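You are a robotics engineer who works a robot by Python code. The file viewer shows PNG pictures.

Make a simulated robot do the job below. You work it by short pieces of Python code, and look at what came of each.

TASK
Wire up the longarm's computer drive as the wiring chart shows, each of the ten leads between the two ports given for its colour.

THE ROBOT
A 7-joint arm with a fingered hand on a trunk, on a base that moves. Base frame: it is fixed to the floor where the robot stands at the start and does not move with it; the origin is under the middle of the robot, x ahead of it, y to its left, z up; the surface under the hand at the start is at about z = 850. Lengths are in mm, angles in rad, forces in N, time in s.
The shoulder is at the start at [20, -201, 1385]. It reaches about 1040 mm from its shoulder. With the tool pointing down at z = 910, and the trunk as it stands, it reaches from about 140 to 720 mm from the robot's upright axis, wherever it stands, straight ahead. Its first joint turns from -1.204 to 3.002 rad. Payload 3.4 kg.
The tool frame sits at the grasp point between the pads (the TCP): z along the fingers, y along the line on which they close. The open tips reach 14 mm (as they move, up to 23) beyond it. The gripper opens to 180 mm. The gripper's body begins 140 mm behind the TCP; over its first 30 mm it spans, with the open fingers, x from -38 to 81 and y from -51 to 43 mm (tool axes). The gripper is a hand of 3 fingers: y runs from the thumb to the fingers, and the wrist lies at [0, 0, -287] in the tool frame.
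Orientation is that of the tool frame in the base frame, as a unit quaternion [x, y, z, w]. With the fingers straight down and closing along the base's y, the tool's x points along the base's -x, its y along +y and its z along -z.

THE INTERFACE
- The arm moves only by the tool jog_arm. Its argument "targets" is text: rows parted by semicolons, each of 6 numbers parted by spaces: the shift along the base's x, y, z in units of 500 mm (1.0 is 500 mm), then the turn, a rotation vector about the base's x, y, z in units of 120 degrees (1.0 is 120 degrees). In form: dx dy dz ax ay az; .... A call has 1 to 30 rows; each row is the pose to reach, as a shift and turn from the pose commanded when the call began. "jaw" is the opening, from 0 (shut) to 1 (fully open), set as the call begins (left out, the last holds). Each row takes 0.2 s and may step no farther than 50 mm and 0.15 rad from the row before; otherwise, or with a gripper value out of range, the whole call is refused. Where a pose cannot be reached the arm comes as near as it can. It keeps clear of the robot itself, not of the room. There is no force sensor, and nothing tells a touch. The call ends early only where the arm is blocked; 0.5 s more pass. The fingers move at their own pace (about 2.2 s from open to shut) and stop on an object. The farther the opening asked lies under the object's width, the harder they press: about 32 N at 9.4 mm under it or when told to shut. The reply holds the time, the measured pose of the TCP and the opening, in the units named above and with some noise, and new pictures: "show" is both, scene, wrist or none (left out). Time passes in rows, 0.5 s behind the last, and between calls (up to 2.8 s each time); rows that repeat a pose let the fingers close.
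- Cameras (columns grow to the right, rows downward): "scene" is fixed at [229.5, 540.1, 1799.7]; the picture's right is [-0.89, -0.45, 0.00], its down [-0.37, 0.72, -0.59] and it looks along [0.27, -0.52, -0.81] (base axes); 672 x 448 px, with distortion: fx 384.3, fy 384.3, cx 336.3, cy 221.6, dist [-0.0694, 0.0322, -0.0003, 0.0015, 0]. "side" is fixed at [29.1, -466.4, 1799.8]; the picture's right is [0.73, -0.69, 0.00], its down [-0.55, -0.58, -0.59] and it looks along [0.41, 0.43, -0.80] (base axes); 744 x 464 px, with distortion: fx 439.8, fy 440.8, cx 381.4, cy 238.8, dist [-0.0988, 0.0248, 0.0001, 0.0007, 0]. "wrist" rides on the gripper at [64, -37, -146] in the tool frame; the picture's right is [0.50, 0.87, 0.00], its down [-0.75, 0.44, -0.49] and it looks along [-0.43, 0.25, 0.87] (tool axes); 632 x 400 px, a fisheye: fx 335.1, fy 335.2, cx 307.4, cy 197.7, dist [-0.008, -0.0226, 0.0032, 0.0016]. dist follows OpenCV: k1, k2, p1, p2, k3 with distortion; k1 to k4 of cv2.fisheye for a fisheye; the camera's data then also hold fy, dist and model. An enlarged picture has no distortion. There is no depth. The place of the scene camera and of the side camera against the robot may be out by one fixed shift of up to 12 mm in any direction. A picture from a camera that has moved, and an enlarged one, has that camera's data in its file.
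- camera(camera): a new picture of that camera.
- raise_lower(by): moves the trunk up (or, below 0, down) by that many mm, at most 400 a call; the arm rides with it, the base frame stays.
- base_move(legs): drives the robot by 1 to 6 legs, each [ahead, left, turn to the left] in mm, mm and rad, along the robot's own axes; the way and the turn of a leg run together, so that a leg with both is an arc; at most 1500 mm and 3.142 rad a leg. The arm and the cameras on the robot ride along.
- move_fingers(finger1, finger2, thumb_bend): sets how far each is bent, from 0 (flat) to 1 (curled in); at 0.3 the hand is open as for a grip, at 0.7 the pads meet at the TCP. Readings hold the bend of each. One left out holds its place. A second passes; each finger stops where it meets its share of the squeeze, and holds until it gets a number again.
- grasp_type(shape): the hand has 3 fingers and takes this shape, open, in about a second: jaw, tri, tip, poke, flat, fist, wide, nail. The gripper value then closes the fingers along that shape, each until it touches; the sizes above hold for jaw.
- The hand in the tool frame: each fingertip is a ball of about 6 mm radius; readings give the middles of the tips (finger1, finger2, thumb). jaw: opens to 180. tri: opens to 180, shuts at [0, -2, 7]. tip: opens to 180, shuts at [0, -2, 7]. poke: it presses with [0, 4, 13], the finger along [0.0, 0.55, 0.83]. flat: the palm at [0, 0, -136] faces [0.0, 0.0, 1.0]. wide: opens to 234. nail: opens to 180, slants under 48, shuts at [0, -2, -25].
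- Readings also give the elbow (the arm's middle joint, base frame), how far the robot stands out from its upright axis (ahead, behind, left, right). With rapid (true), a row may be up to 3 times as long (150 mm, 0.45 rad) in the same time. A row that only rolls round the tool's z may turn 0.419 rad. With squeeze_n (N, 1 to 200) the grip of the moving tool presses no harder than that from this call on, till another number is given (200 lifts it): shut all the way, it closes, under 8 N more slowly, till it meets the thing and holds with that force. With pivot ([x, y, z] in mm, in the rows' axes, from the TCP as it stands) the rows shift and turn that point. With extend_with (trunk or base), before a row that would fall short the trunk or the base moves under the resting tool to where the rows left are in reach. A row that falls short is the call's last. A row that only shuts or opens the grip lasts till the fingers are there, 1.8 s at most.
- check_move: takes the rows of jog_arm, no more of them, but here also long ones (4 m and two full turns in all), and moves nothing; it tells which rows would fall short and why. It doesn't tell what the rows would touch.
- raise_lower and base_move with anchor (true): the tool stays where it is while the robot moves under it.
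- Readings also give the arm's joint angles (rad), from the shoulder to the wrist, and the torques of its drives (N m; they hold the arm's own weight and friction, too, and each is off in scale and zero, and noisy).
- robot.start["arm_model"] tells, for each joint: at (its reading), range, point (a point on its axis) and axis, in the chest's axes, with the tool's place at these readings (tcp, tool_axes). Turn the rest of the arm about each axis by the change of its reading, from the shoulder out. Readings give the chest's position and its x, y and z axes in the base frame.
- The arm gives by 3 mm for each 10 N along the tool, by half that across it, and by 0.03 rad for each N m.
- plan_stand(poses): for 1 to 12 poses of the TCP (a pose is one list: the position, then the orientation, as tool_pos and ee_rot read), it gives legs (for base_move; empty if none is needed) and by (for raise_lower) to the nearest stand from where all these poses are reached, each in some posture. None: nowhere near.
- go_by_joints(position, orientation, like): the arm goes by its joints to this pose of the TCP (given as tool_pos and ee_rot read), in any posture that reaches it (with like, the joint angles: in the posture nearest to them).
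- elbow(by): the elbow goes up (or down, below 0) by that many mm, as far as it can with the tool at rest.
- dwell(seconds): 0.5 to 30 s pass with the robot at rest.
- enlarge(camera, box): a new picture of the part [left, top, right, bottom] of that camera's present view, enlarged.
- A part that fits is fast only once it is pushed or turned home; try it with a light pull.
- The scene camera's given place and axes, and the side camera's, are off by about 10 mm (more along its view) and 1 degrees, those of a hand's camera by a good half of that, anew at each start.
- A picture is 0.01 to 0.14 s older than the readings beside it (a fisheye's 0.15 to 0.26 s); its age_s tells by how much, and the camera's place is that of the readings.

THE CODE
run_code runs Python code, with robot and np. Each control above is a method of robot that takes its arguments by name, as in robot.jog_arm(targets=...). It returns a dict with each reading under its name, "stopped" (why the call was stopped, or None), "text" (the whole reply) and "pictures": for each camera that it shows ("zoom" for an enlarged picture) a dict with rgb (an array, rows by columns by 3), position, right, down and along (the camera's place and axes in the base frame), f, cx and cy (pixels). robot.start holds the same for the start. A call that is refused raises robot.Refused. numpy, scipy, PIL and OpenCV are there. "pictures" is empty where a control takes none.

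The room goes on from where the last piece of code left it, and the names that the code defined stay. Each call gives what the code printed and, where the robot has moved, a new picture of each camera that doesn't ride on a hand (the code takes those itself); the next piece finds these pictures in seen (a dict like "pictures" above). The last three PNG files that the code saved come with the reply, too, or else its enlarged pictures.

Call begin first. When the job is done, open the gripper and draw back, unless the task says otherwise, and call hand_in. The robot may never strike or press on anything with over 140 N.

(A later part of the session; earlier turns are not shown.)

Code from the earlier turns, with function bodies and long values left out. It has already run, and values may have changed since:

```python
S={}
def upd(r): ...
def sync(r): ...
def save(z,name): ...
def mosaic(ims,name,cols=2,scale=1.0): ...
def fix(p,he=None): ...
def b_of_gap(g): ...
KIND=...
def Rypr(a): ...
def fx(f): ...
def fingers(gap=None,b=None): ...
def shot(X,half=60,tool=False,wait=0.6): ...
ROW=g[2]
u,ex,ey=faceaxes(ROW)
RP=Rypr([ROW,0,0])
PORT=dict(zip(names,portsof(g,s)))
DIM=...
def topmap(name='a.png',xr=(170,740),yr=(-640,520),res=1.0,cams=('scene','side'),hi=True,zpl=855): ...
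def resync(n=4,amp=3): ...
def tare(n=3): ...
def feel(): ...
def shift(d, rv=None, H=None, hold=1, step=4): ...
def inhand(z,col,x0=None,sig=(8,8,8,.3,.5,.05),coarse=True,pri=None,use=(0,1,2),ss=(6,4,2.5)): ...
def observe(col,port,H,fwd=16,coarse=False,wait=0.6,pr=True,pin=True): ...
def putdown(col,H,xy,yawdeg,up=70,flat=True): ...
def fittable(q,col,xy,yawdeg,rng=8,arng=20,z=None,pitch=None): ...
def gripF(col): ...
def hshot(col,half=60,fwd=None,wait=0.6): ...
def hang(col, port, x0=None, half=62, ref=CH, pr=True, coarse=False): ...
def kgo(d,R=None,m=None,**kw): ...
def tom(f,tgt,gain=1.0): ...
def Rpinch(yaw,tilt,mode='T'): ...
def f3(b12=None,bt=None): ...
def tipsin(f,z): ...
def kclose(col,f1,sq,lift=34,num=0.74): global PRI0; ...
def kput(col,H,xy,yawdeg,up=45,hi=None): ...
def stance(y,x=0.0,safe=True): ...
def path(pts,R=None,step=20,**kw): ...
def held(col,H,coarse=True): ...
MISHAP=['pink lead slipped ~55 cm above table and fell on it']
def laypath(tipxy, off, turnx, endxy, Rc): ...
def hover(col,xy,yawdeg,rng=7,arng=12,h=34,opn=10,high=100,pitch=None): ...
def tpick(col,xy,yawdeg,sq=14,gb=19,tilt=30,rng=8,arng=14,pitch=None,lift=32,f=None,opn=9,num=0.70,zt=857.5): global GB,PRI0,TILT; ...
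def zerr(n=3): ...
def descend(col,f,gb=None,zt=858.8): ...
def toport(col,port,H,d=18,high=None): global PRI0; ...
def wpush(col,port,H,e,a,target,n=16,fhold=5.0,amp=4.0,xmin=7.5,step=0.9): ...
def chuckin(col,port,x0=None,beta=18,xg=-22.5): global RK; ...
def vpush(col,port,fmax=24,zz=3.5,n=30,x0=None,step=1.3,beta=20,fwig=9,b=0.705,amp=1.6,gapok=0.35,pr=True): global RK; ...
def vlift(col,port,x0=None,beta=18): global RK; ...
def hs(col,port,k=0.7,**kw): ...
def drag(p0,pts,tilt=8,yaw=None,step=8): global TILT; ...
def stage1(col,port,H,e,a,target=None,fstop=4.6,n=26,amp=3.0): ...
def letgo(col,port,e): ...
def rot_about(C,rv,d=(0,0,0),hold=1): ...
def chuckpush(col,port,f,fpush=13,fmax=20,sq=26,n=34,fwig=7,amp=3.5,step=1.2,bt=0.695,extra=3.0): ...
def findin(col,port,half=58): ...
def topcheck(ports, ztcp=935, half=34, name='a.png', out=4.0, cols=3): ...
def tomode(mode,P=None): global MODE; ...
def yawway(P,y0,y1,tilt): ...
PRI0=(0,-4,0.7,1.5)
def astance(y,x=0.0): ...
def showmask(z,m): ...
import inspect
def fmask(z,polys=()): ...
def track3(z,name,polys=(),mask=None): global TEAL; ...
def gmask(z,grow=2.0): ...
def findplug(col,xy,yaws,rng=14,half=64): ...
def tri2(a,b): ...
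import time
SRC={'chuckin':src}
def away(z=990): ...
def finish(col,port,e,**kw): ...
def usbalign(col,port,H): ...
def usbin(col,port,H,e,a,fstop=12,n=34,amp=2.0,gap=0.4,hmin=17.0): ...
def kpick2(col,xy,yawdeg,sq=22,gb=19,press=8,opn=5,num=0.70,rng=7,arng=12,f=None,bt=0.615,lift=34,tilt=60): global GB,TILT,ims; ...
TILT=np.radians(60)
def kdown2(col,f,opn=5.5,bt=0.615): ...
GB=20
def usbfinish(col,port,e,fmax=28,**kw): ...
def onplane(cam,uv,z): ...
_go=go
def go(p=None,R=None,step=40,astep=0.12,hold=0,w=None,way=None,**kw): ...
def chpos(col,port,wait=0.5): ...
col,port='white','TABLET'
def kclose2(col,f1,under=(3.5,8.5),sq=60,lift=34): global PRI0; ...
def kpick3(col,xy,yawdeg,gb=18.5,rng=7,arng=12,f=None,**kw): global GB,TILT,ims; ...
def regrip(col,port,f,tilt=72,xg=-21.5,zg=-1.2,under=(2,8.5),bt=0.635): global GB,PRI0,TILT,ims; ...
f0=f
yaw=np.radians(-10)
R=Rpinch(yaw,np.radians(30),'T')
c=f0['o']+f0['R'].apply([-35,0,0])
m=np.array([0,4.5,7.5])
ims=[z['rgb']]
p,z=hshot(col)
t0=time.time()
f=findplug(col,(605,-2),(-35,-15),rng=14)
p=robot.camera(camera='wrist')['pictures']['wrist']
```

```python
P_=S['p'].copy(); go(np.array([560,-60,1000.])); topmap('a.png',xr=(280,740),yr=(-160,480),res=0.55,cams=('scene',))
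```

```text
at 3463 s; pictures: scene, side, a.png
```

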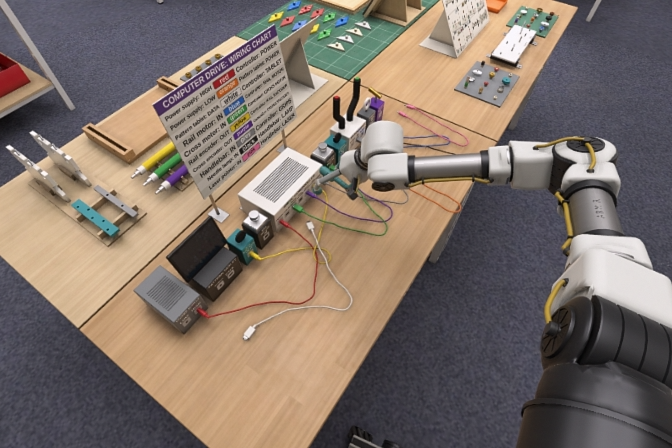

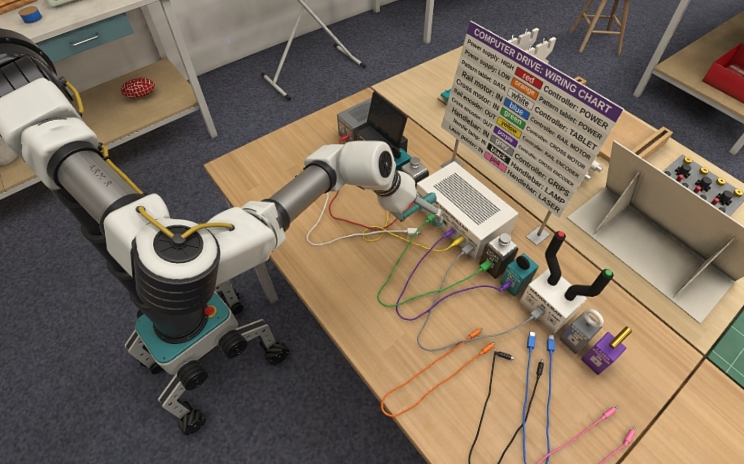

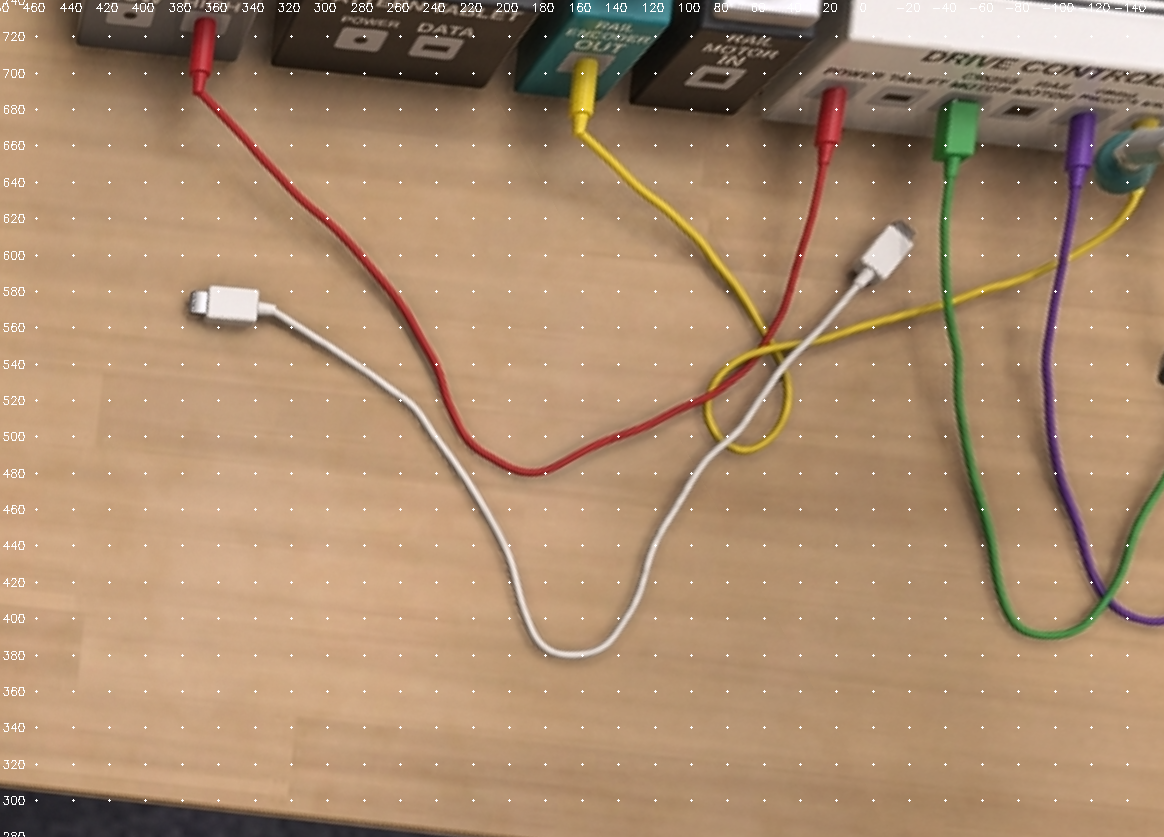

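```python
def tpick2(col,xy,yawdeg,gb=20,rng=6,arng=8,pitch=None,lift=32,f=None,opn=6,under=(2,8),zt=859.0,gmin=0.55):
    global GB,TILT,PRI0
    tomode('T'); S['gw']=None; GB=gb; TILT=np.radians(30); PRI0=(0,-3.5,1.0,2.0); w=DIM[KIND[col]]['w']
    f=f or hover(col,xy,yawdeg,rng=rng,arng=arng,pitch=pitch)
    if f['good']<gmin: mosaic([f['im'],f['full']['rgb']],'a.png'); raise Exception('poor fit')
    fingers(gap=w+opn); go(hold=1,squeeze_n=60); tare(1)
    descend(col,f,gb,zt); p,z=hshot(col); f1=fittable(fix(z),col,f['o'][:2],np.degrees(f['x'][3]),rng=2,arng=4,z=f['o'][2],pitch=None if pitch is None else [np.degrees(f['x'][4])]); print('down',fx(f1),np.round(tipsin(f1,z)[:2],1).tolist(),np.round(feel(),1))
    for d in under: r=fingers(gap=w-d); print(d,r['fingertips'][:2],np.round(feel(),1))
    p,z2=hshot(col,wait=0.5)
    go(S['p']+[0,0,6],step=2); r=go(S['p']+[0,0,lift-6],step=6,hold=2)
    p,z=hshot(col); H=inhand(z,col,[gb-1.5,0,-3.5,0,f['x'][4],0],pri=PRI0); Fo,FR=gripF(col); T=np.array(S['last']['fingertips'][:2]); m=FR.inv().apply(T.mean(0)-Fo)
    print('held',fx(H),np.round(H['at'],1),'balls',np.round(m,1),r['fingertips'][:2],r['bend'][:2]); H['pri']=PRI0; H['from']=f
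    mosaic([f['im'],f1['im'],z2['rgb'],H['im']],'a.png',cols=4,scale=0.6)
    if T[0,0]-T[1,0]<w+4 or H['good']<0.3: raise Exception('empty')
    return H
t0=time.time(); H=tpick2(col,(610,-13),-40,pitch=[0,5,10],gb=21,gmin=0.45); print(time.time()-t0)
```

```text
hover [608.6  -12.34 856.04] ypr [-41.39   7.31  -0.03] good 0.97 rms 0.46 sync [-0.18 -0.25 -0.65] elbow [120.5, 33.7, 1179.1]
zerr [0.8 1.1 0.3]
down [609.45 -15.16 856.04] ypr [-41.21   6.39   0.02] good 0.52 rms 0.39 [[-20.2, 19.9, 5.8], [-20.9, -18.4, 4.9]] [-0.4  0.6  0.4]
2 [[14.6, 8.5, 7.7], [-14.4, 9.1, 6.7]] [-0.3  0.4  0.4]
8 [[12.9, 4.7, 7.4], [-12.9, 6.3, 6.3]] [-0.1  0.4 -0.5]
held [18.07  0.83 -4.54] ypr [ 1.77  3.26 -2.03] good 0.51 rms 0.39 [ 0.3 -3.5] balls [-2.8  0.  -1.4] [[12.9, 4.7, 7.4], [-12.9, 6.3, 6.3]] [0.67, 0.66]
84.44146156311035
at 3482 s; pictures: scene, side, a.png
```

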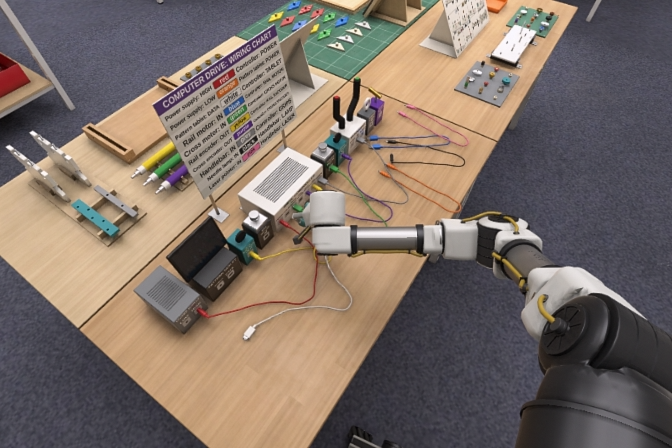

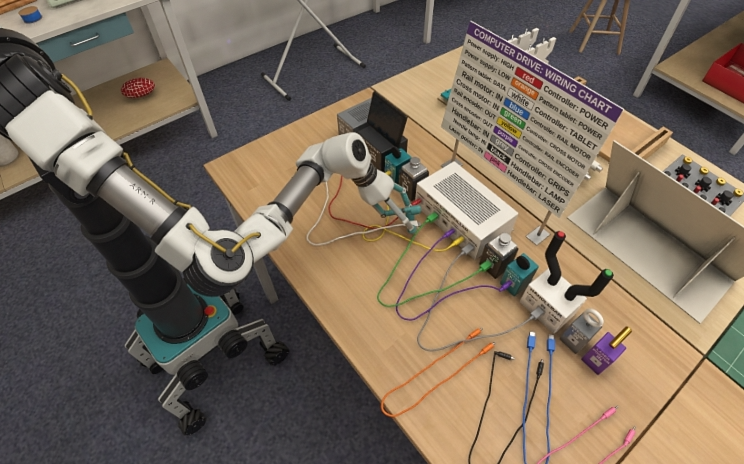

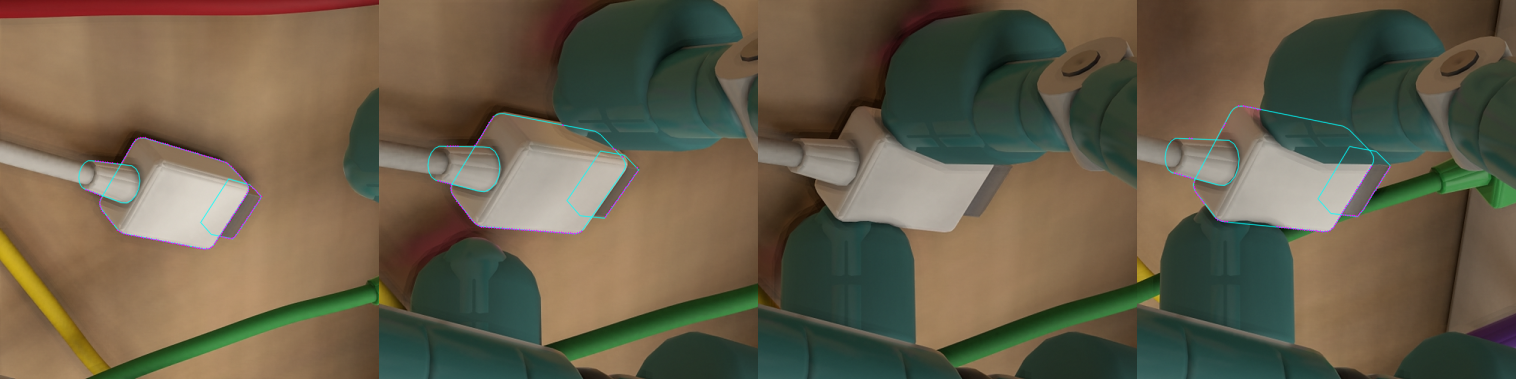

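```python
t0=time.time(); path([(590,5,905)],Rpinch(ROW,TILT,'T'),step=8); H=held(col,H); assert H['good']>0.35
H,e,a=usbalign(col,port,H); print(time.time()-t0)
```

```text
held [17.79  0.81 -4.15] ypr [ 1.43  2.6  -2.01] good 0.55 rms 0.37 [[12.9, 4.7, 7.4], [-12.9, 6.3, 6.3]]
e [-17.96  -0.22   0.76] ang [ 0.   0.2 -2.1] hand 17.7 [ 0.4 -3.4] [1.4 3. ] g 0.66 ncc 0.96 F [ 0.1 -0.1 -0.1]
e [-9.96  0.82 -0.26] ang [ 0.   0.2 -2. ] hand 17.7 [ 0.4 -3.3] [1.4 3. ] g 0.65 ncc 0.95 F [ 0.2  0.2 -0.2]
e [-5.57 -0.36  0.02] ang [ 0.1  0.  -1.9] hand 17.8 [ 0.4 -3.4] [1.4 3. ] g 0.65 ncc 0.94 F [ 0.4 -0.1 -0.2]
e [-2.8   0.47  0.36] ang [-0.1  0.1 -2.1] hand 17.7 [ 0.4 -3.3] [1.4 3. ] g 0.65 ncc 0.93 F [ 0.4  0.2 -0.5]
e [-2.69 -0.15 -0.47] ang [-0.   0.2 -0.2] hand 17.7 [ 0.4 -3.3] [1.4 3. ] g 0.66 ncc 0.94 F [ 0.8 -0.3 -0.6]
74.64330768585205
at 3497 s; pictures: scene, side, c.png
```

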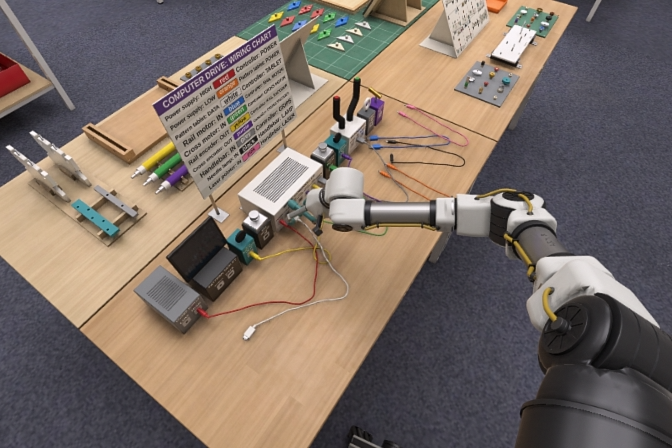

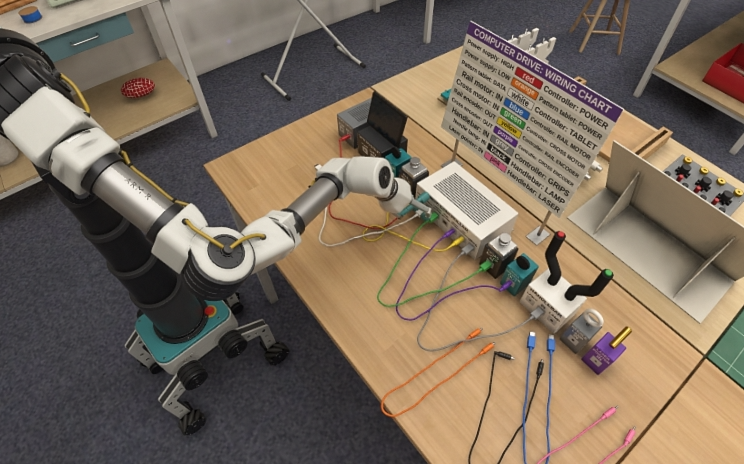

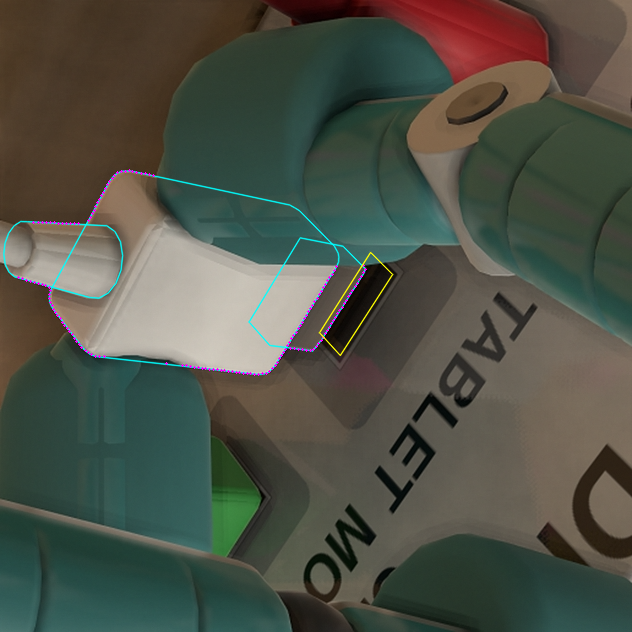

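```python
t0=time.time(); H,e,a=usbin(col,port,H,e,a,fstop=9,gap=3.0,hmin=10.5); print(time.time()-t0)
```

```text
[-2.0 -0.4 0.1 a-0,0,-0 h18 F0.8] [-1.2 -0.4 0.3 a-0,0,-0 h18 F0.3] [-0.4 -0.2 0.3 a0,-1,-0 h18 F0.9] [0.2 -0.1 0.4 a-0,-1,-0 h17 F1.4] [0.5 -0.2 0.3 a-0,-1,-0 h17 F2.1] [0.7 -0.1 0.5 a-1,-1,-0 h17 F2.9] [1.0 -0.0 0.5 a-1,-2,-0 h16 F2.9] [1.6 -0.0 0.4 a-1,-2,-0 h16 F3.9] [1.6 -0.0 0.4 a0,-1,-0 h15 F4.1] [0.4 -0.7 0.2 a-4,5,4 h10 F-0.4] [[13.6, 11.6, 8.1], [-12.0, 8.2, 7.8], [0.6, 52.9, -37.9]] g 0.62 ncc 0.95
77.76597142219543
at 3509 s; pictures: scene, side, a.png
```

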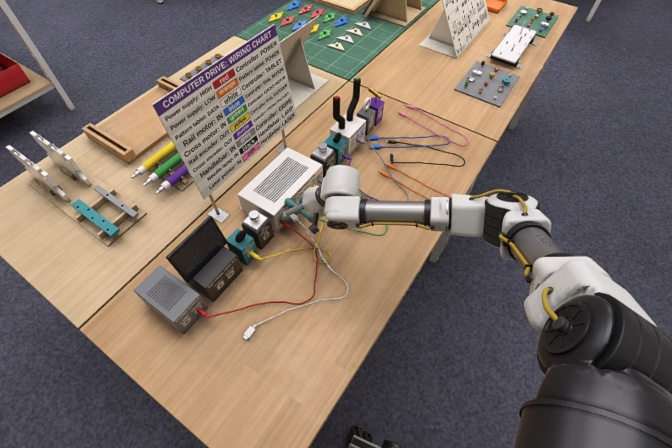

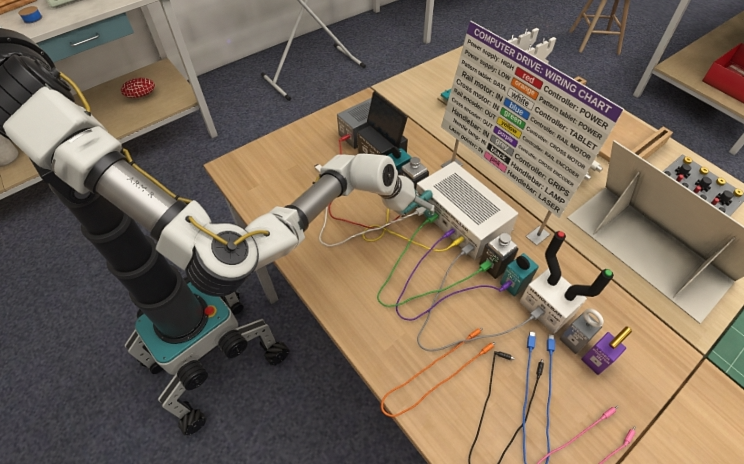

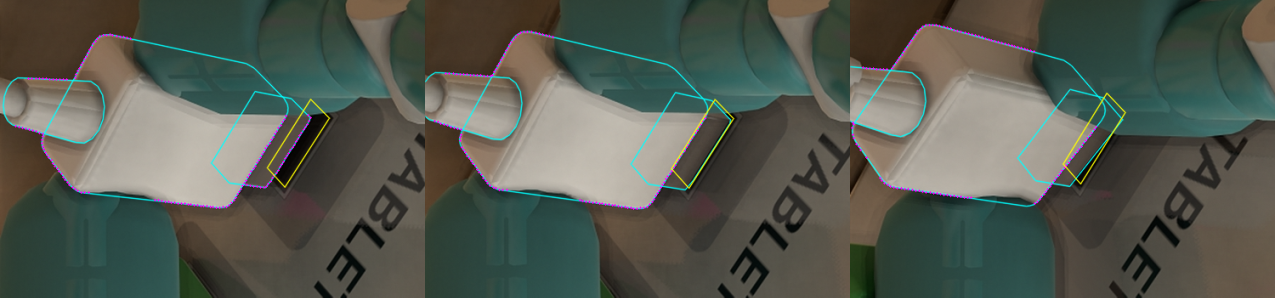

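```python
t0=time.time(); shift([-12,0,0],step=3); H=held(col,H); assert H['good']>0.35
path([(590,20,935),(575,150,935)],Rpinch(ROW,TILT,'T'),step=12); putdown(col,H,(605,175),-6,up=50); go(hold=1,squeeze_n=20)
f=findplug(col,(605,175),(-6,),rng=12); print(fx(f)); save(f['im'],'a.png'); f0=f
go(S['p']+[-20,0,40]); stance(640); resync(); tomode('K'); print(time.time()-t0)
```

```text
held [ 8.82 -0.23 -2.99] ypr [-8.76  6.44  2.11] good 0.71 rms 0.42 [[13.6, 11.6, 8.1], [-12.0, 8.2, 7.8]]
[607.82 175.86 856.03] ypr [-4.31  0.24  0.06] good 0.93 rms 0.43
base [2.6, 639.9, 0.001] tool [556.4, 272.5, 960.5] elbow [67.5, 101.2, 1232.8]
SHORT [ 0.6 13.5  3.9] [0. 0. 0.] 658]
joint torques: [9.29, 18.02, 8.01, 1.92, -1.26, 0.04, 0.0]
elbow: [84.6, 73.9, 1319.7]
joints allow a turn about the tool's z of: [6.283, -1.396]
trunk travel left (down, up): [-519.0, 23.0]
robot x, y, heading: [1.3, 643.8, -0.006]
stands out: [562.0, 288.0, 268.0, 653.0]
chest position: [3.1, 635.0, 1412.4]
chest axes: [[1.0, -0.0056, -0.0019], [0.0057, 1.0, 0.0056], [0.0018, -0.0056, 1.0]]
Traceback (most recent call last):
  File "code246", line 4, in <module>
    go(S['p']+[-20,0,40]); stance(640); resync(); tomode('K'); print(time.time()-t0)
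                                                  ~~~~~~^^^^^
  File "code161", line 10, in tomode
    go(way=way,astep=0.14,step=30)
    ~~^^^^^^^^^^^^^^^^^^^^^^^^^^^^
  File "code229", line 9, in go
    return _go(p,R,step,astep,hold,w,way,**kw)
  File "code212", line 17, in go
    print('SHORT',e,ea,r['text'][-400:]); sync(r); raise Exception('short')
                                                   ^^^^^^^^^^^^^^^^^^^^^^^^
Exception: short
at 3538 s; pictures: scene, side, a.png
```

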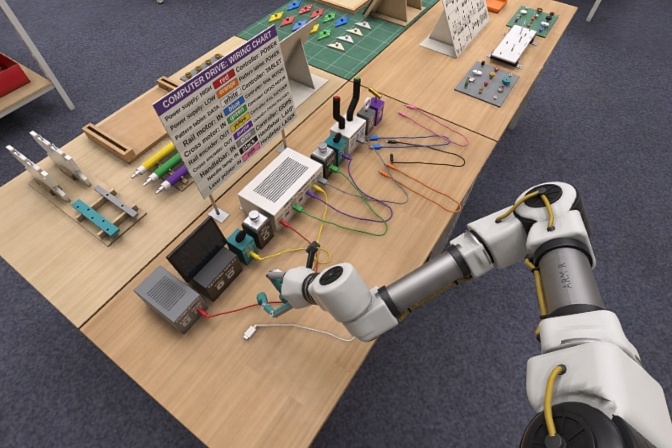

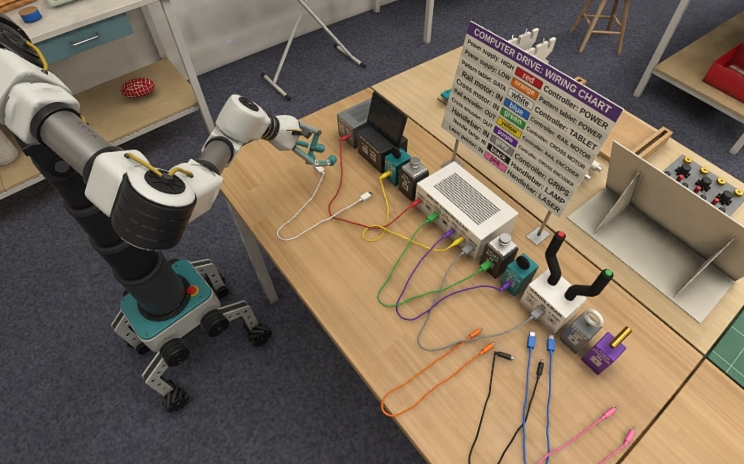

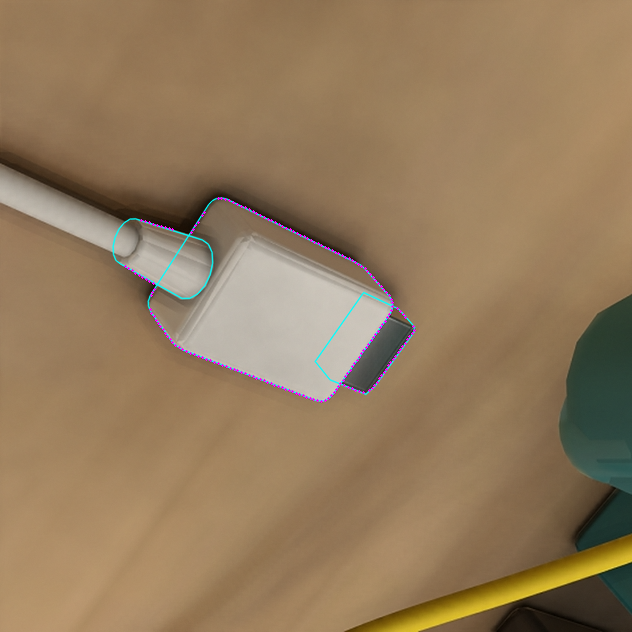

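```python
t0=time.time(); MODE='K'; resync(); tomode('K')
src=inspect.getsource(_go).replace("np.linalg.norm(e)>14","np.linalg.norm(e)>20").replace("def go(","def _go("); SRC['_go']=src; exec(src)
def kclose2(col,f1,under=(4,9),sq=60,lift=34,pre=-1.2,zmax=1.7):
    global PRI0
    w=DIM[KIND[col]]['w']; go(hold=1,squeeze_n=sq); r=f3(b_of_gap(w-pre)); F0=feel(); print(r['fingertips'][:2],np.round(F0,1),end=' ')
    for k in range(6):
        go(S['p']+[0,0,-0.7],hold=1); F=feel(); print('%.1f'%F[2],end=' ')
        if F[2]<-3.0: break
    p,z=hshot(col); f2=fittable(fix(z),col,f1['o'][:2],np.degrees(f1['x'][3]),rng=2,arng=4,z=f1['o'][2]); print('tips',np.round(tipsin(f2,z)[:2],1).tolist(),'g %.2f'%f2['good'])
    for d in under: r=f3(b_of_gap(w-d)); print(d,r['fingertips'][:2],np.round(feel(),1),end=' ')
    print(); p,z=hshot(col,wait=0.5); ims.append(z['rgb'])
    go(S['p']+[0,0,8],step=2); r=go(S['p']+[0,0,lift-8],step=6,hold=2)
    T=np.array(r['fingertips'][:2]); Fo,FR=gripF(col); m=FR.inv().apply(T.mean(0)-Fo)
    PRI0=(0.2,m[2]-1.5,0.5,2.0)
    p,z=hshot(col); H=inhand(z,col,[GB+3,0,m[2]-1.5,0,0,0],pri=PRI0); H['pri']=PRI0; ims.append(H['im'])
    print('held',fx(H),np.round(H['at'],1),'balls',np.round(m,1),T.tolist(),r['bend'][:2]); H['full']=p; H['from']=f1
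    mosaic(ims,'a.png',cols=4,scale=0.6); return H
H=kpick3(col,f0['o'][:2],-4.3,gb=20); print(time.time()-t0)
```

```text
hover [607.59 176.83 856.03] ypr [-4.23  0.19 -0.03] good 0.89 rms 0.39 sync [ 0.09 -0.66 -0.45] elbow [70.4, 89.1, 1258.9]
down [607.22 175.5  856.01] ypr [-3.99  0.34  0.01] good 0.72 rms 0.37 [[-19.7, -16.2, 1.4], [-20.2, 22.0, 1.5]]  -0.7 -3.1
[[16.2, 10.3, 5.9], [-16.7, 9.7, 7.3]] [-0.3 -0.1  0.4] 0.3 -0.1 0.6 -2.2 -3.0 tips [[-19.5, -15.4, 1.2], [-20.9, 18.4, 0.4]] g 0.75
4 [[12.2, 13.2, 5.6], [-14.9, 13.8, 4.9]] [-1.5 -0.1 -3.5] 9 [[12.8, 16.0, 3.4], [-14.0, 16.1, 5.0]] [-2.1  0.  -8.6] 
held [16.55 -0.87 -7.93] ypr [-2.32  0.83 -8.67] good 0.73 rms 0.42 [-0.2 -7.7] balls [-3.8  0.5 -6.1] [[13.2, 15.2, 5.0], [-14.2, 16.3, 8.5]] [0.65, 0.63]
102.59023785591125
at 3572 s; pictures: scene, side, a.png
```

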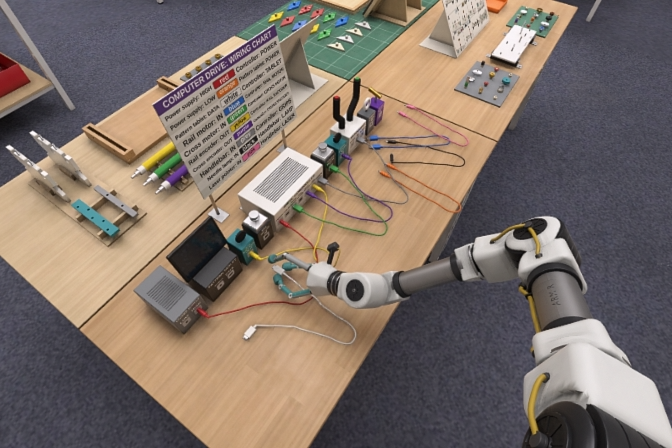

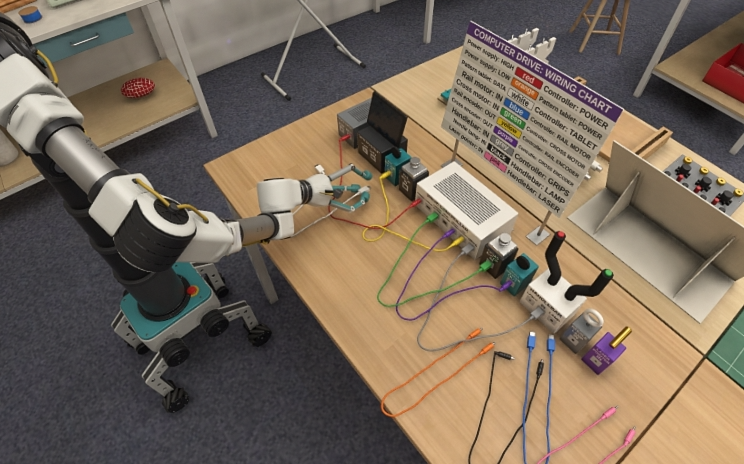

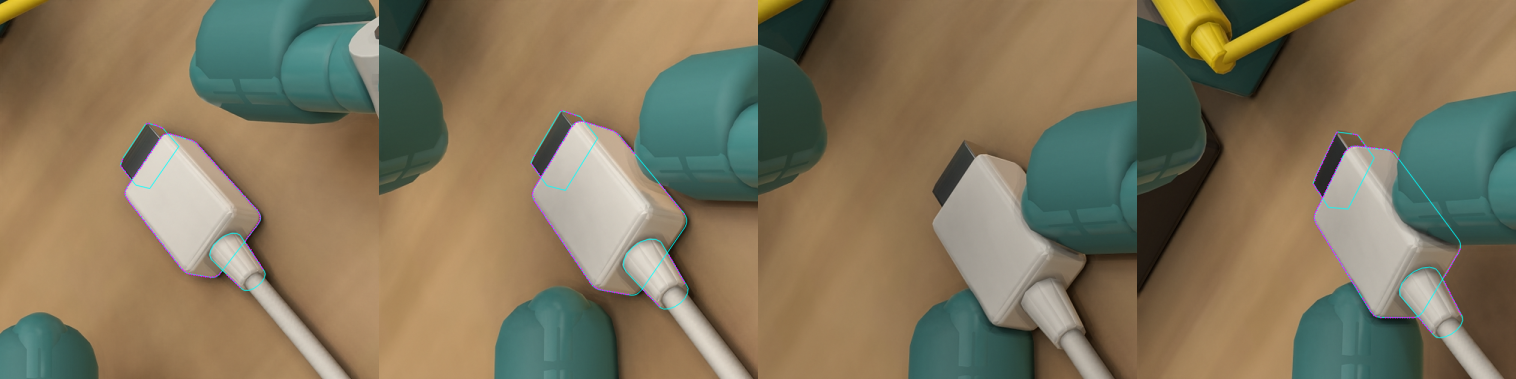

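```python
t0=time.time(); r=f3(None,0.65); print(r['fingertips']); Rc=Rpinch(ROW,TILT,'K')
path([(570,165,940),(560,130,960)],Rc,step=14); H=held(col,H); assert H['good']>0.4
stance(520,safe=False); upd(robot.dwell(seconds=2)); sync(S['last']); resync(); H=held(col,H); print(H['at']); assert H['good']>0.4
H,e,a=usbalign(col,port,H); print(S['last']['fingertips'],time.time()-t0)
```

```text
[[13.4, 14.5, 5.1], [-14.6, 14.8, 8.5], [0.2, -18.2, 7.0]]
held [18.13 -1.6  -6.56] ypr [ -5.45  -2.24 -10.47] good 0.69 rms 0.41 [[13.4, 14.5, 5.1], [-13.7, 16.5, 7.4]]
base [0.0, 523.7, 0.001] tool [561.5, 26.4, 965.1] elbow [48.6, -54.4, 1329.1]
held [18.08 -1.53 -5.63] ypr [ -5.26  -4.15 -10.17] good 0.68 rms 0.47 [[13.4, 14.5, 5.1], [-13.7, 16.5, 7.4]]
(np.float64(0.13077488418091843), np.float64(-6.937325363729574))
e [-18.55   0.81   0.01] ang [ -0.7   0.1 -10.6] hand 17.4 [-0.2 -6.6] [-5.5 -4.1] g 0.77 ncc 0.92 F [ 0.9 -0.2 -1.1]
e [-9.26  0.93  0.08] ang [ -0.6   0.4 -10.6] hand 17.3 [-0.3 -6.5] [-5.4 -3.9] g 0.79 ncc 0.82 F [ 3.4  0.4 -2.3]
e [-5.26 -0.33  0.66] ang [ -0.7   0.2 -10.6] hand 17.4 [-0.2 -6.5] [-5.4 -3.9] g 0.77 ncc 0.83 F [ 2.4  0.6 -1.2]
e [-2.88  0.39 -0.13] ang [ -0.5   0.1 -10.6] hand 17.4 [-0.2 -6.5] [-5.3 -4.1] g 0.80 ncc 0.85 F [ 1.6  0.4 -0.8]
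e [-2.85  1.24  1.11] ang [ 0.3 -0.7 -0.7] hand 17.7 [ 0.  -6.4] [-5.  -4.8] g 0.73 ncc 0.81 F [-3.1  0.2  3.3]
e [-2.37 -0.47  0.81] ang [-0.2 -0.3  0.2] hand 17.4 [ 0.1 -6.4] [-5.5 -4.8] g 0.76 ncc 0.81 F [-2.4  0.3  2.8]
[[11.4, 14.1, 5.0], [-13.7, 16.5, 7.4], [0.2, -18.2, 7.0]] 133.7436442375183
at 3601 s; pictures: scene, side, c.png
```

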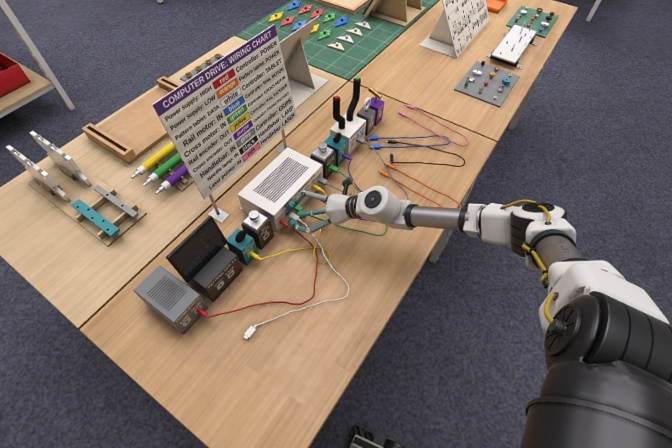

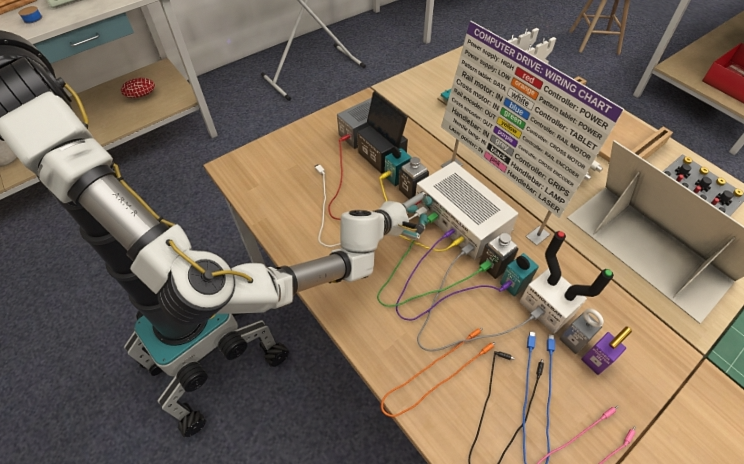

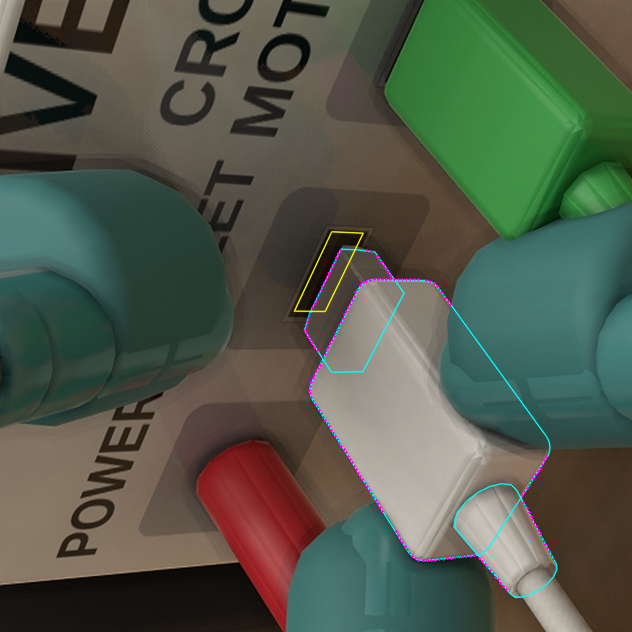

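```python
t0=time.time(); shift([0.5,0.4,-0.6]); tare(2); H,e,a=observe(col,port,H)
H,e,a=usbin(col,port,H,e,a,fstop=9,gap=3.0,hmin=12.5); print(time.time()-t0)
```

```text
e [-1.85 -0.52 -0.37] ang [-0.2 -0.6 -0.5] hand 17.5 [ 0.2 -6.4] [-5.4 -5.1] g 0.75 ncc 0.83 F [-1.1 -0.   1.1]
 [-1.6 0.1 -0.7 a-0,-0,-0 h17 F0.8] [-1.2 -0.7 -0.7 a-1,0,1 h17 F-0.1] [-0.7 -1.0 0.4 a-2,-0,1 h17 F1.7] [-0.3 -0.5 0.1 a-1,0,1 h17 F1.3] [0.1 -0.6 0.1 a-2,-0,2 h17 F1.7] [0.3 -0.7 0.2 a-3,-0,2 h16 F2.8] [0.7 -0.5 0.1 a-4,-1,2 h16 F4.7] [1.1 -0.5 0.1 a-4,-1,2 h15 F5.5] [1.5 -0.5 0.1 a-6,-2,2 h15 F5.1] [1.4 -0.6 0.2 a-4,-2,3 h15 F6.8] [1.1 -0.7 0.3 a-3,-2,3 h14 F8.6] [1.1 -0.8 0.3 a-3,-2,4 h14 F8.3] [1.1 -0.8 0.3 a-3,-1,3 h14 F7.6] [1.2 -0.7 0.3 a-3,-2,3 h14 F8.6] [1.2 -0.7 0.3 a-3,-2,3 h14 F10.7] [1.1 -0.9 0.4 a-3,-1,4 h13 F10.3] [[10.8, 17.3, 3.9], [-16.4, 18.1, 9.0], [0.0, -16.8, 6.9]] g 0.65 ncc 0.80
159.16400790214539
at 3622 s; pictures: scene, side, a.png
```

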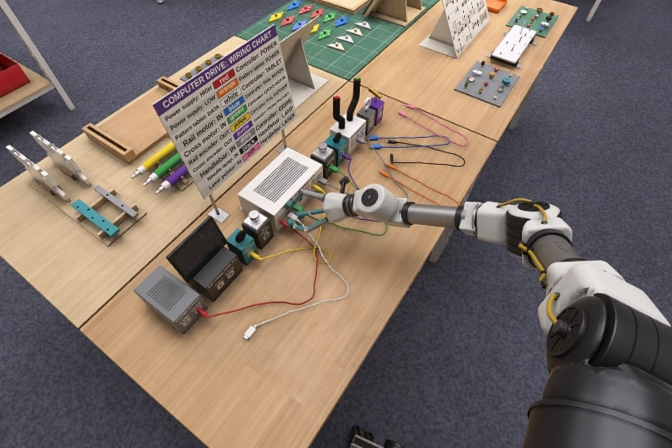

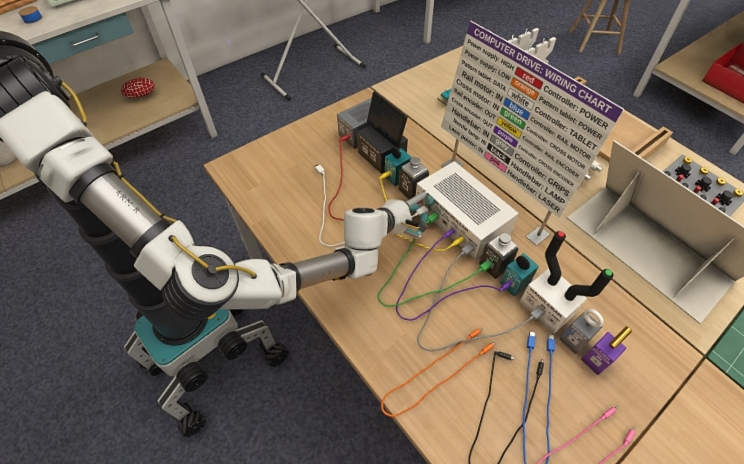

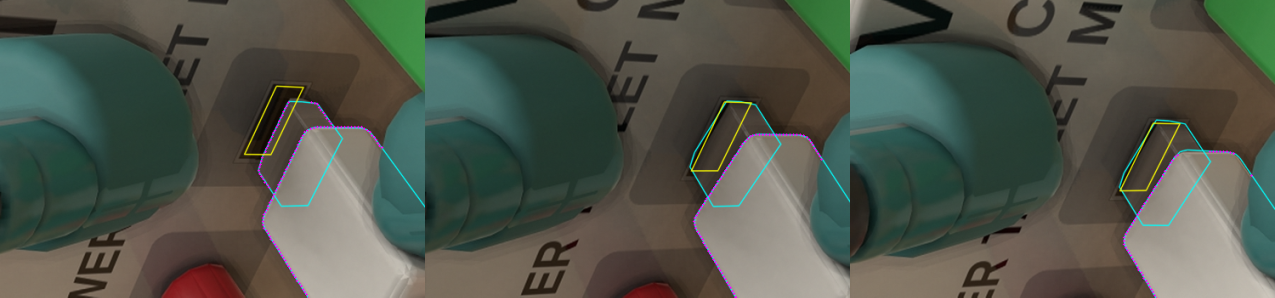

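```python
t0=time.time(); ims=[]; S['hx']=np.array([-7.9,0,0,np.radians(-3),np.radians(-1),np.radians(3)])
f3(None,0.665); shift([-1.2,0,0]); f=hang(col,port,half=66,coarse=True); ims.append(f['im'])
for k in range(2):
    shift([0.3,0,-2.2],step=1.5); x=S['hx'].copy(); x[4]-=0.07; f=hang(col,port,x,half=66,coarse=True)
ims.append(f['im']); print(S['last']['fingertips'])
f3(0.645); shift([-3,0,12],step=3); shift([-12,0,6],step=4); x=S['hx'].copy(); x[4]-=0.05; f=hang(col,port,x,half=66,coarse=True); ims.append(f['im']); mosaic(ims,'a.png',cols=3,scale=0.8); print(time.time()-t0)
```

```text
depth 2.1 ang [-3.8 -2.7  2.4] tips [[-18.9, -13.7, 1.8], [-19.3, 13.6, 2.0], [1.9, -4.2, 26.4]] g 0.79 ncc 0.77 F [ 6.8 -0.9 -0.1]
depth 2.2 ang [-4.2 -4.5  1.9] tips [[-18.8, -13.6, 1.0], [-19.4, 13.6, 1.5], [2.8, -4.2, 25.0]] g 0.80 ncc 0.87 F [ 7.8 -0.6 -2.1]
depth 2.2 ang [-5.1 -8.2  2. ] tips [[-18.9, -13.8, 1.0], [-19.1, 12.9, 2.5], [4.1, -4.1, 23.6]] g 0.78 ncc 0.85 F [ 9.1 -0.4 -3.3]
[[10.3, 16.8, 3.6], [-16.0, 16.9, 8.7], [-0.1, -15.0, 7.2]]
depth 1.5 ang [-12.2 -14.5   4.3] tips [[-13.5, -23.8, 23.3], [-20.8, 8.4, 30.7], [4.9, -6.1, 43.0]] g 0.63 ncc 0.96 F [ 0.7  0.3 -0.4]
58.83727192878723
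at 3632 s; pictures: scene, side, a.png
```

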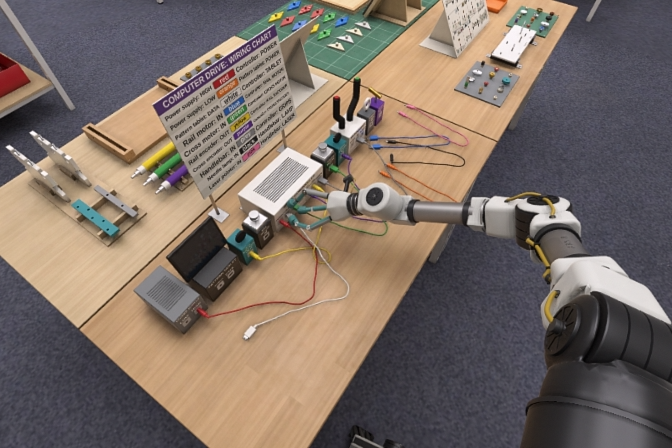

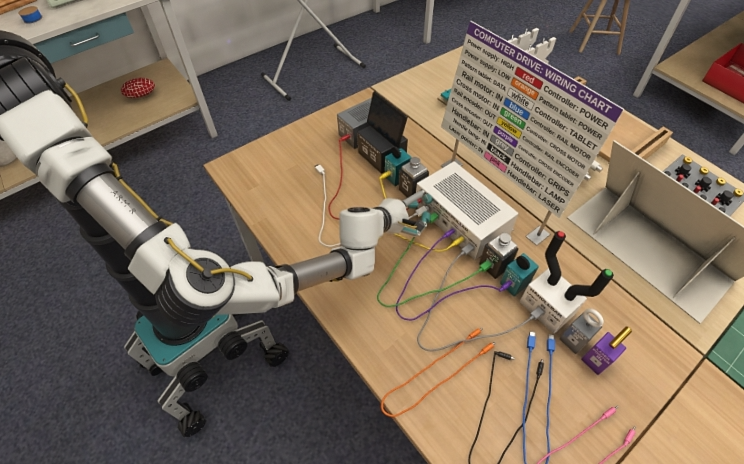

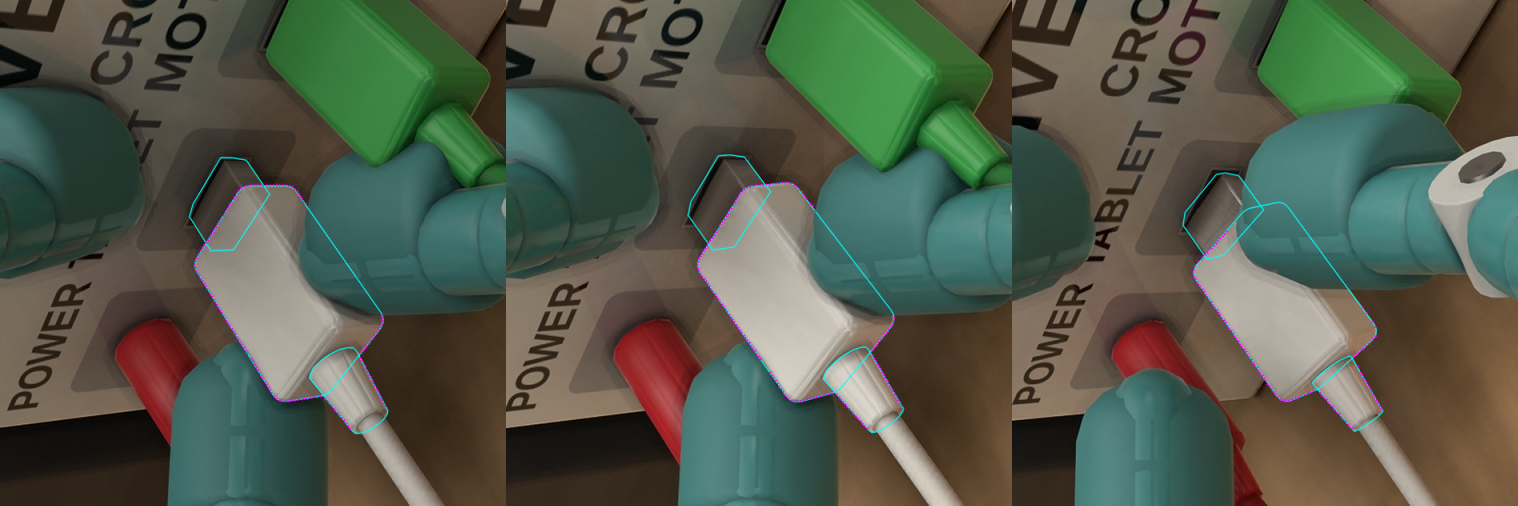

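```python
t0=time.time(); ims=[]
def cage(col,port,tilt=66,xg=-36.5,zg=-4.0,b0=0.668,sq=16,bt=0.62):
    R=Rpinch(ROW,np.radians(tilt),'K'); m=np.array([0,7,7.]); x=S['hx'].copy(); pp=lambda d:x[:3]+Rypr(x[3:]).apply(d)
    go(S['p']+RP.apply([-10,0,6]),step=5); f3(b0,bt); kgo(pp([xg-2,0,26]),R,m,step=6,hold=1); resync()
    for dz in (17,9,3,0):
        f=hang(col,port,half=66,coarse=True); t=f['tips'][:2].mean(0); assert f['good']>0.4
        shift(RP.inv().apply(f['R'].apply(np.array([xg,0,zg+dz])-t)),step=3)
    f=hang(col,port,half=66,coarse=True); ims.append(f['im']); go(hold=1,squeeze_n=sq); tare(2); f3(0.70); f=hang(col,port,half=66,coarse=True); ims.append(f['im']); print(S['last']['fingertips']); return f
try: f=cage(col,port)
finally:
    p,z=shot(PORT[port]-20*u,66); mosaic(ims+[z['rgb']],'a.png',cols=3,scale=0.8); print(time.time()-t0)
```

```text
depth 1.6 ang [-12.6 -14.6   6.2] tips [[-37.0, -11.3, 25.9], [-42.5, 13.9, 25.0], [-19.5, 7.4, 49.6]] g 0.61 ncc 0.97 F [-8.2  0.6  4. ]
depth 1.4 ang [-12.8 -13.9   7.6] tips [[-33.4, -12.9, 12.6], [-39.1, 12.4, 11.0], [-16.4, 6.5, 36.1]] g 0.76 ncc 0.95 F [-7.4  0.6  4. ]
depth 1.2 ang [-12.5 -13.6   8.1] tips [[-33.8, -12.3, 5.7], [-38.4, 13.0, 5.0], [-16.8, 7.2, 29.1]] g 0.80 ncc 0.94 F [-5.9  1.2  2.7]
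depth 1.1 ang [-13.6 -16.5   8.4] tips [[-34.3, -13.4, 1.6], [-38.3, 12.3, 2.7], [-16.3, 6.4, 24.1]] g 0.89 ncc 0.97 F [-7.7  1.4  2.9]
depth 1.1 ang [-15.5 -16.7   8.7] tips [[-33.3, -14.2, -4.0], [-38.8, 9.7, -2.4], [-15.7, 6.0, 18.4]] g 0.88 ncc 0.95 F [-6.3  1.9  3.2]
depth 1.2 ang [-11.  -17.3  10.2] tips [[-32.7, -8.9, -4.0], [-35.2, 6.7, -3.5], [-17.6, 7.7, 16.4]] g 0.45 ncc 0.96 F [3.6 0.2 1.1]
[[10.3, 4.3, 9.5], [-5.4, 2.3, 8.3], [-0.7, -23.9, 7.7]]
93.72245645523071
at 3649 s; pictures: scene, side, a.png
```

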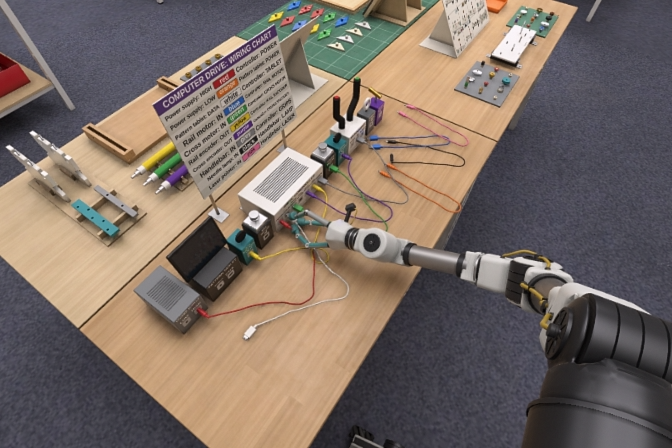

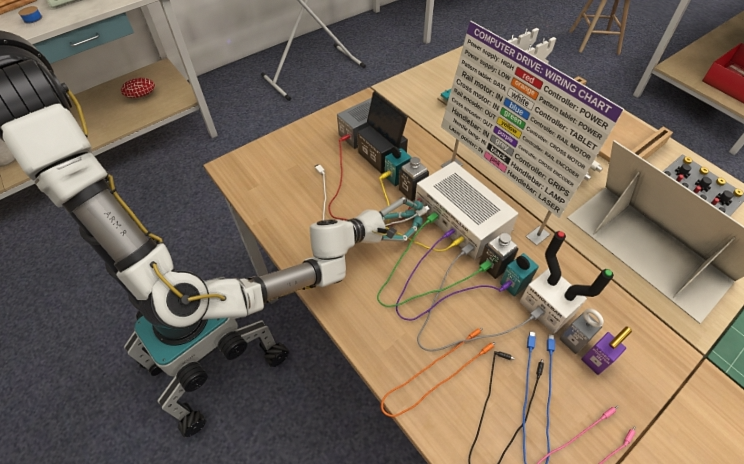

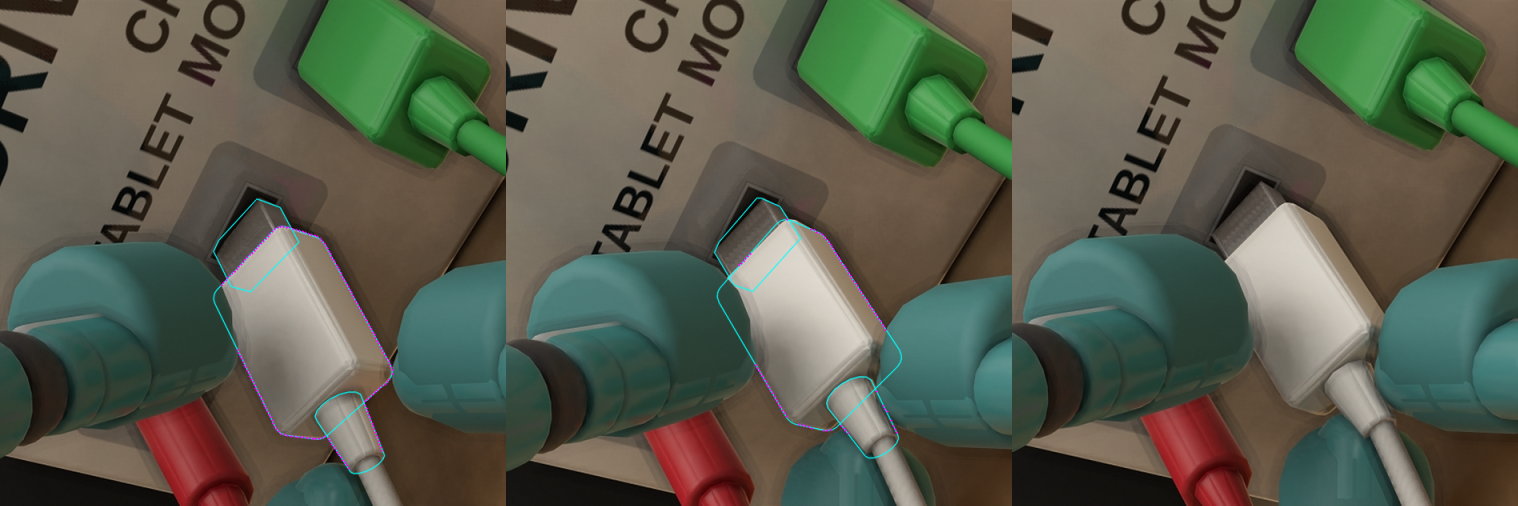

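```python
def straighten(col,port,f,n=14,fset=3.5,fend=9,dend=4.5):
    ims=[]; l=DIM[KIND[col]]['l']
    for i in range(n):
        L=-f['tips'][:2,0].mean()+l-f['depth']*0.7; ea=np.radians(f['ang'][:2]); ok=np.abs(ea).max()<0.075
        dy=np.clip(ea[0]*L*0.6,-1.8,1.8); dz=np.clip(-ea[1]*L*0.6,-1.0,2.6)
        geo=dy*np.tan(ea[0])*-1+dz*np.tan(ea[1]); dx=np.clip(((fend if ok else fset)-f['F'][0])*0.35,-0.5,1.2)+geo
        shift([dx,dy,dz],step=1.5); x=S['hx'].copy(); x[4]+=0.7*dz/L; x[3]-=0.7*dy/L; x[2]+=0.7*dz/L*(-x[0]); x[1]+=0.7*dy/L*(-x[0]); x[5]*=0.85
        f=hang(col,port,x,coarse=True); ims.append(f['im'][60:560,60:560])
        if f['good']<0.3 or f['depth']>dend or f['tips'][:2,0].mean()>-29 or abs(f['tips'][:2,2].mean())>8: break
    print(S['last']['fingertips']); mosaic([ims[0],ims[len(ims)//2],ims[-1]],'a.png',cols=3); return f
t0=time.time(); f=straighten(col,port,f); print(time.time()-t0)
```

```text
depth 1.2 ang [-8.9 -1.4 10.4] tips [[-31.9, -5.6, -7.9], [-34.0, 6.3, -10.4], [-21.9, 7.1, 13.4]] g 0.56 ncc 0.96 F [ 2.1 -0.1  2.1]
[[6.2, 1.9, 7.5], [-6.1, 2.3, 7.6], [-0.7, -23.9, 7.7]]
15.309526205062866
at 3651 s; pictures: scene, side, a.png
```

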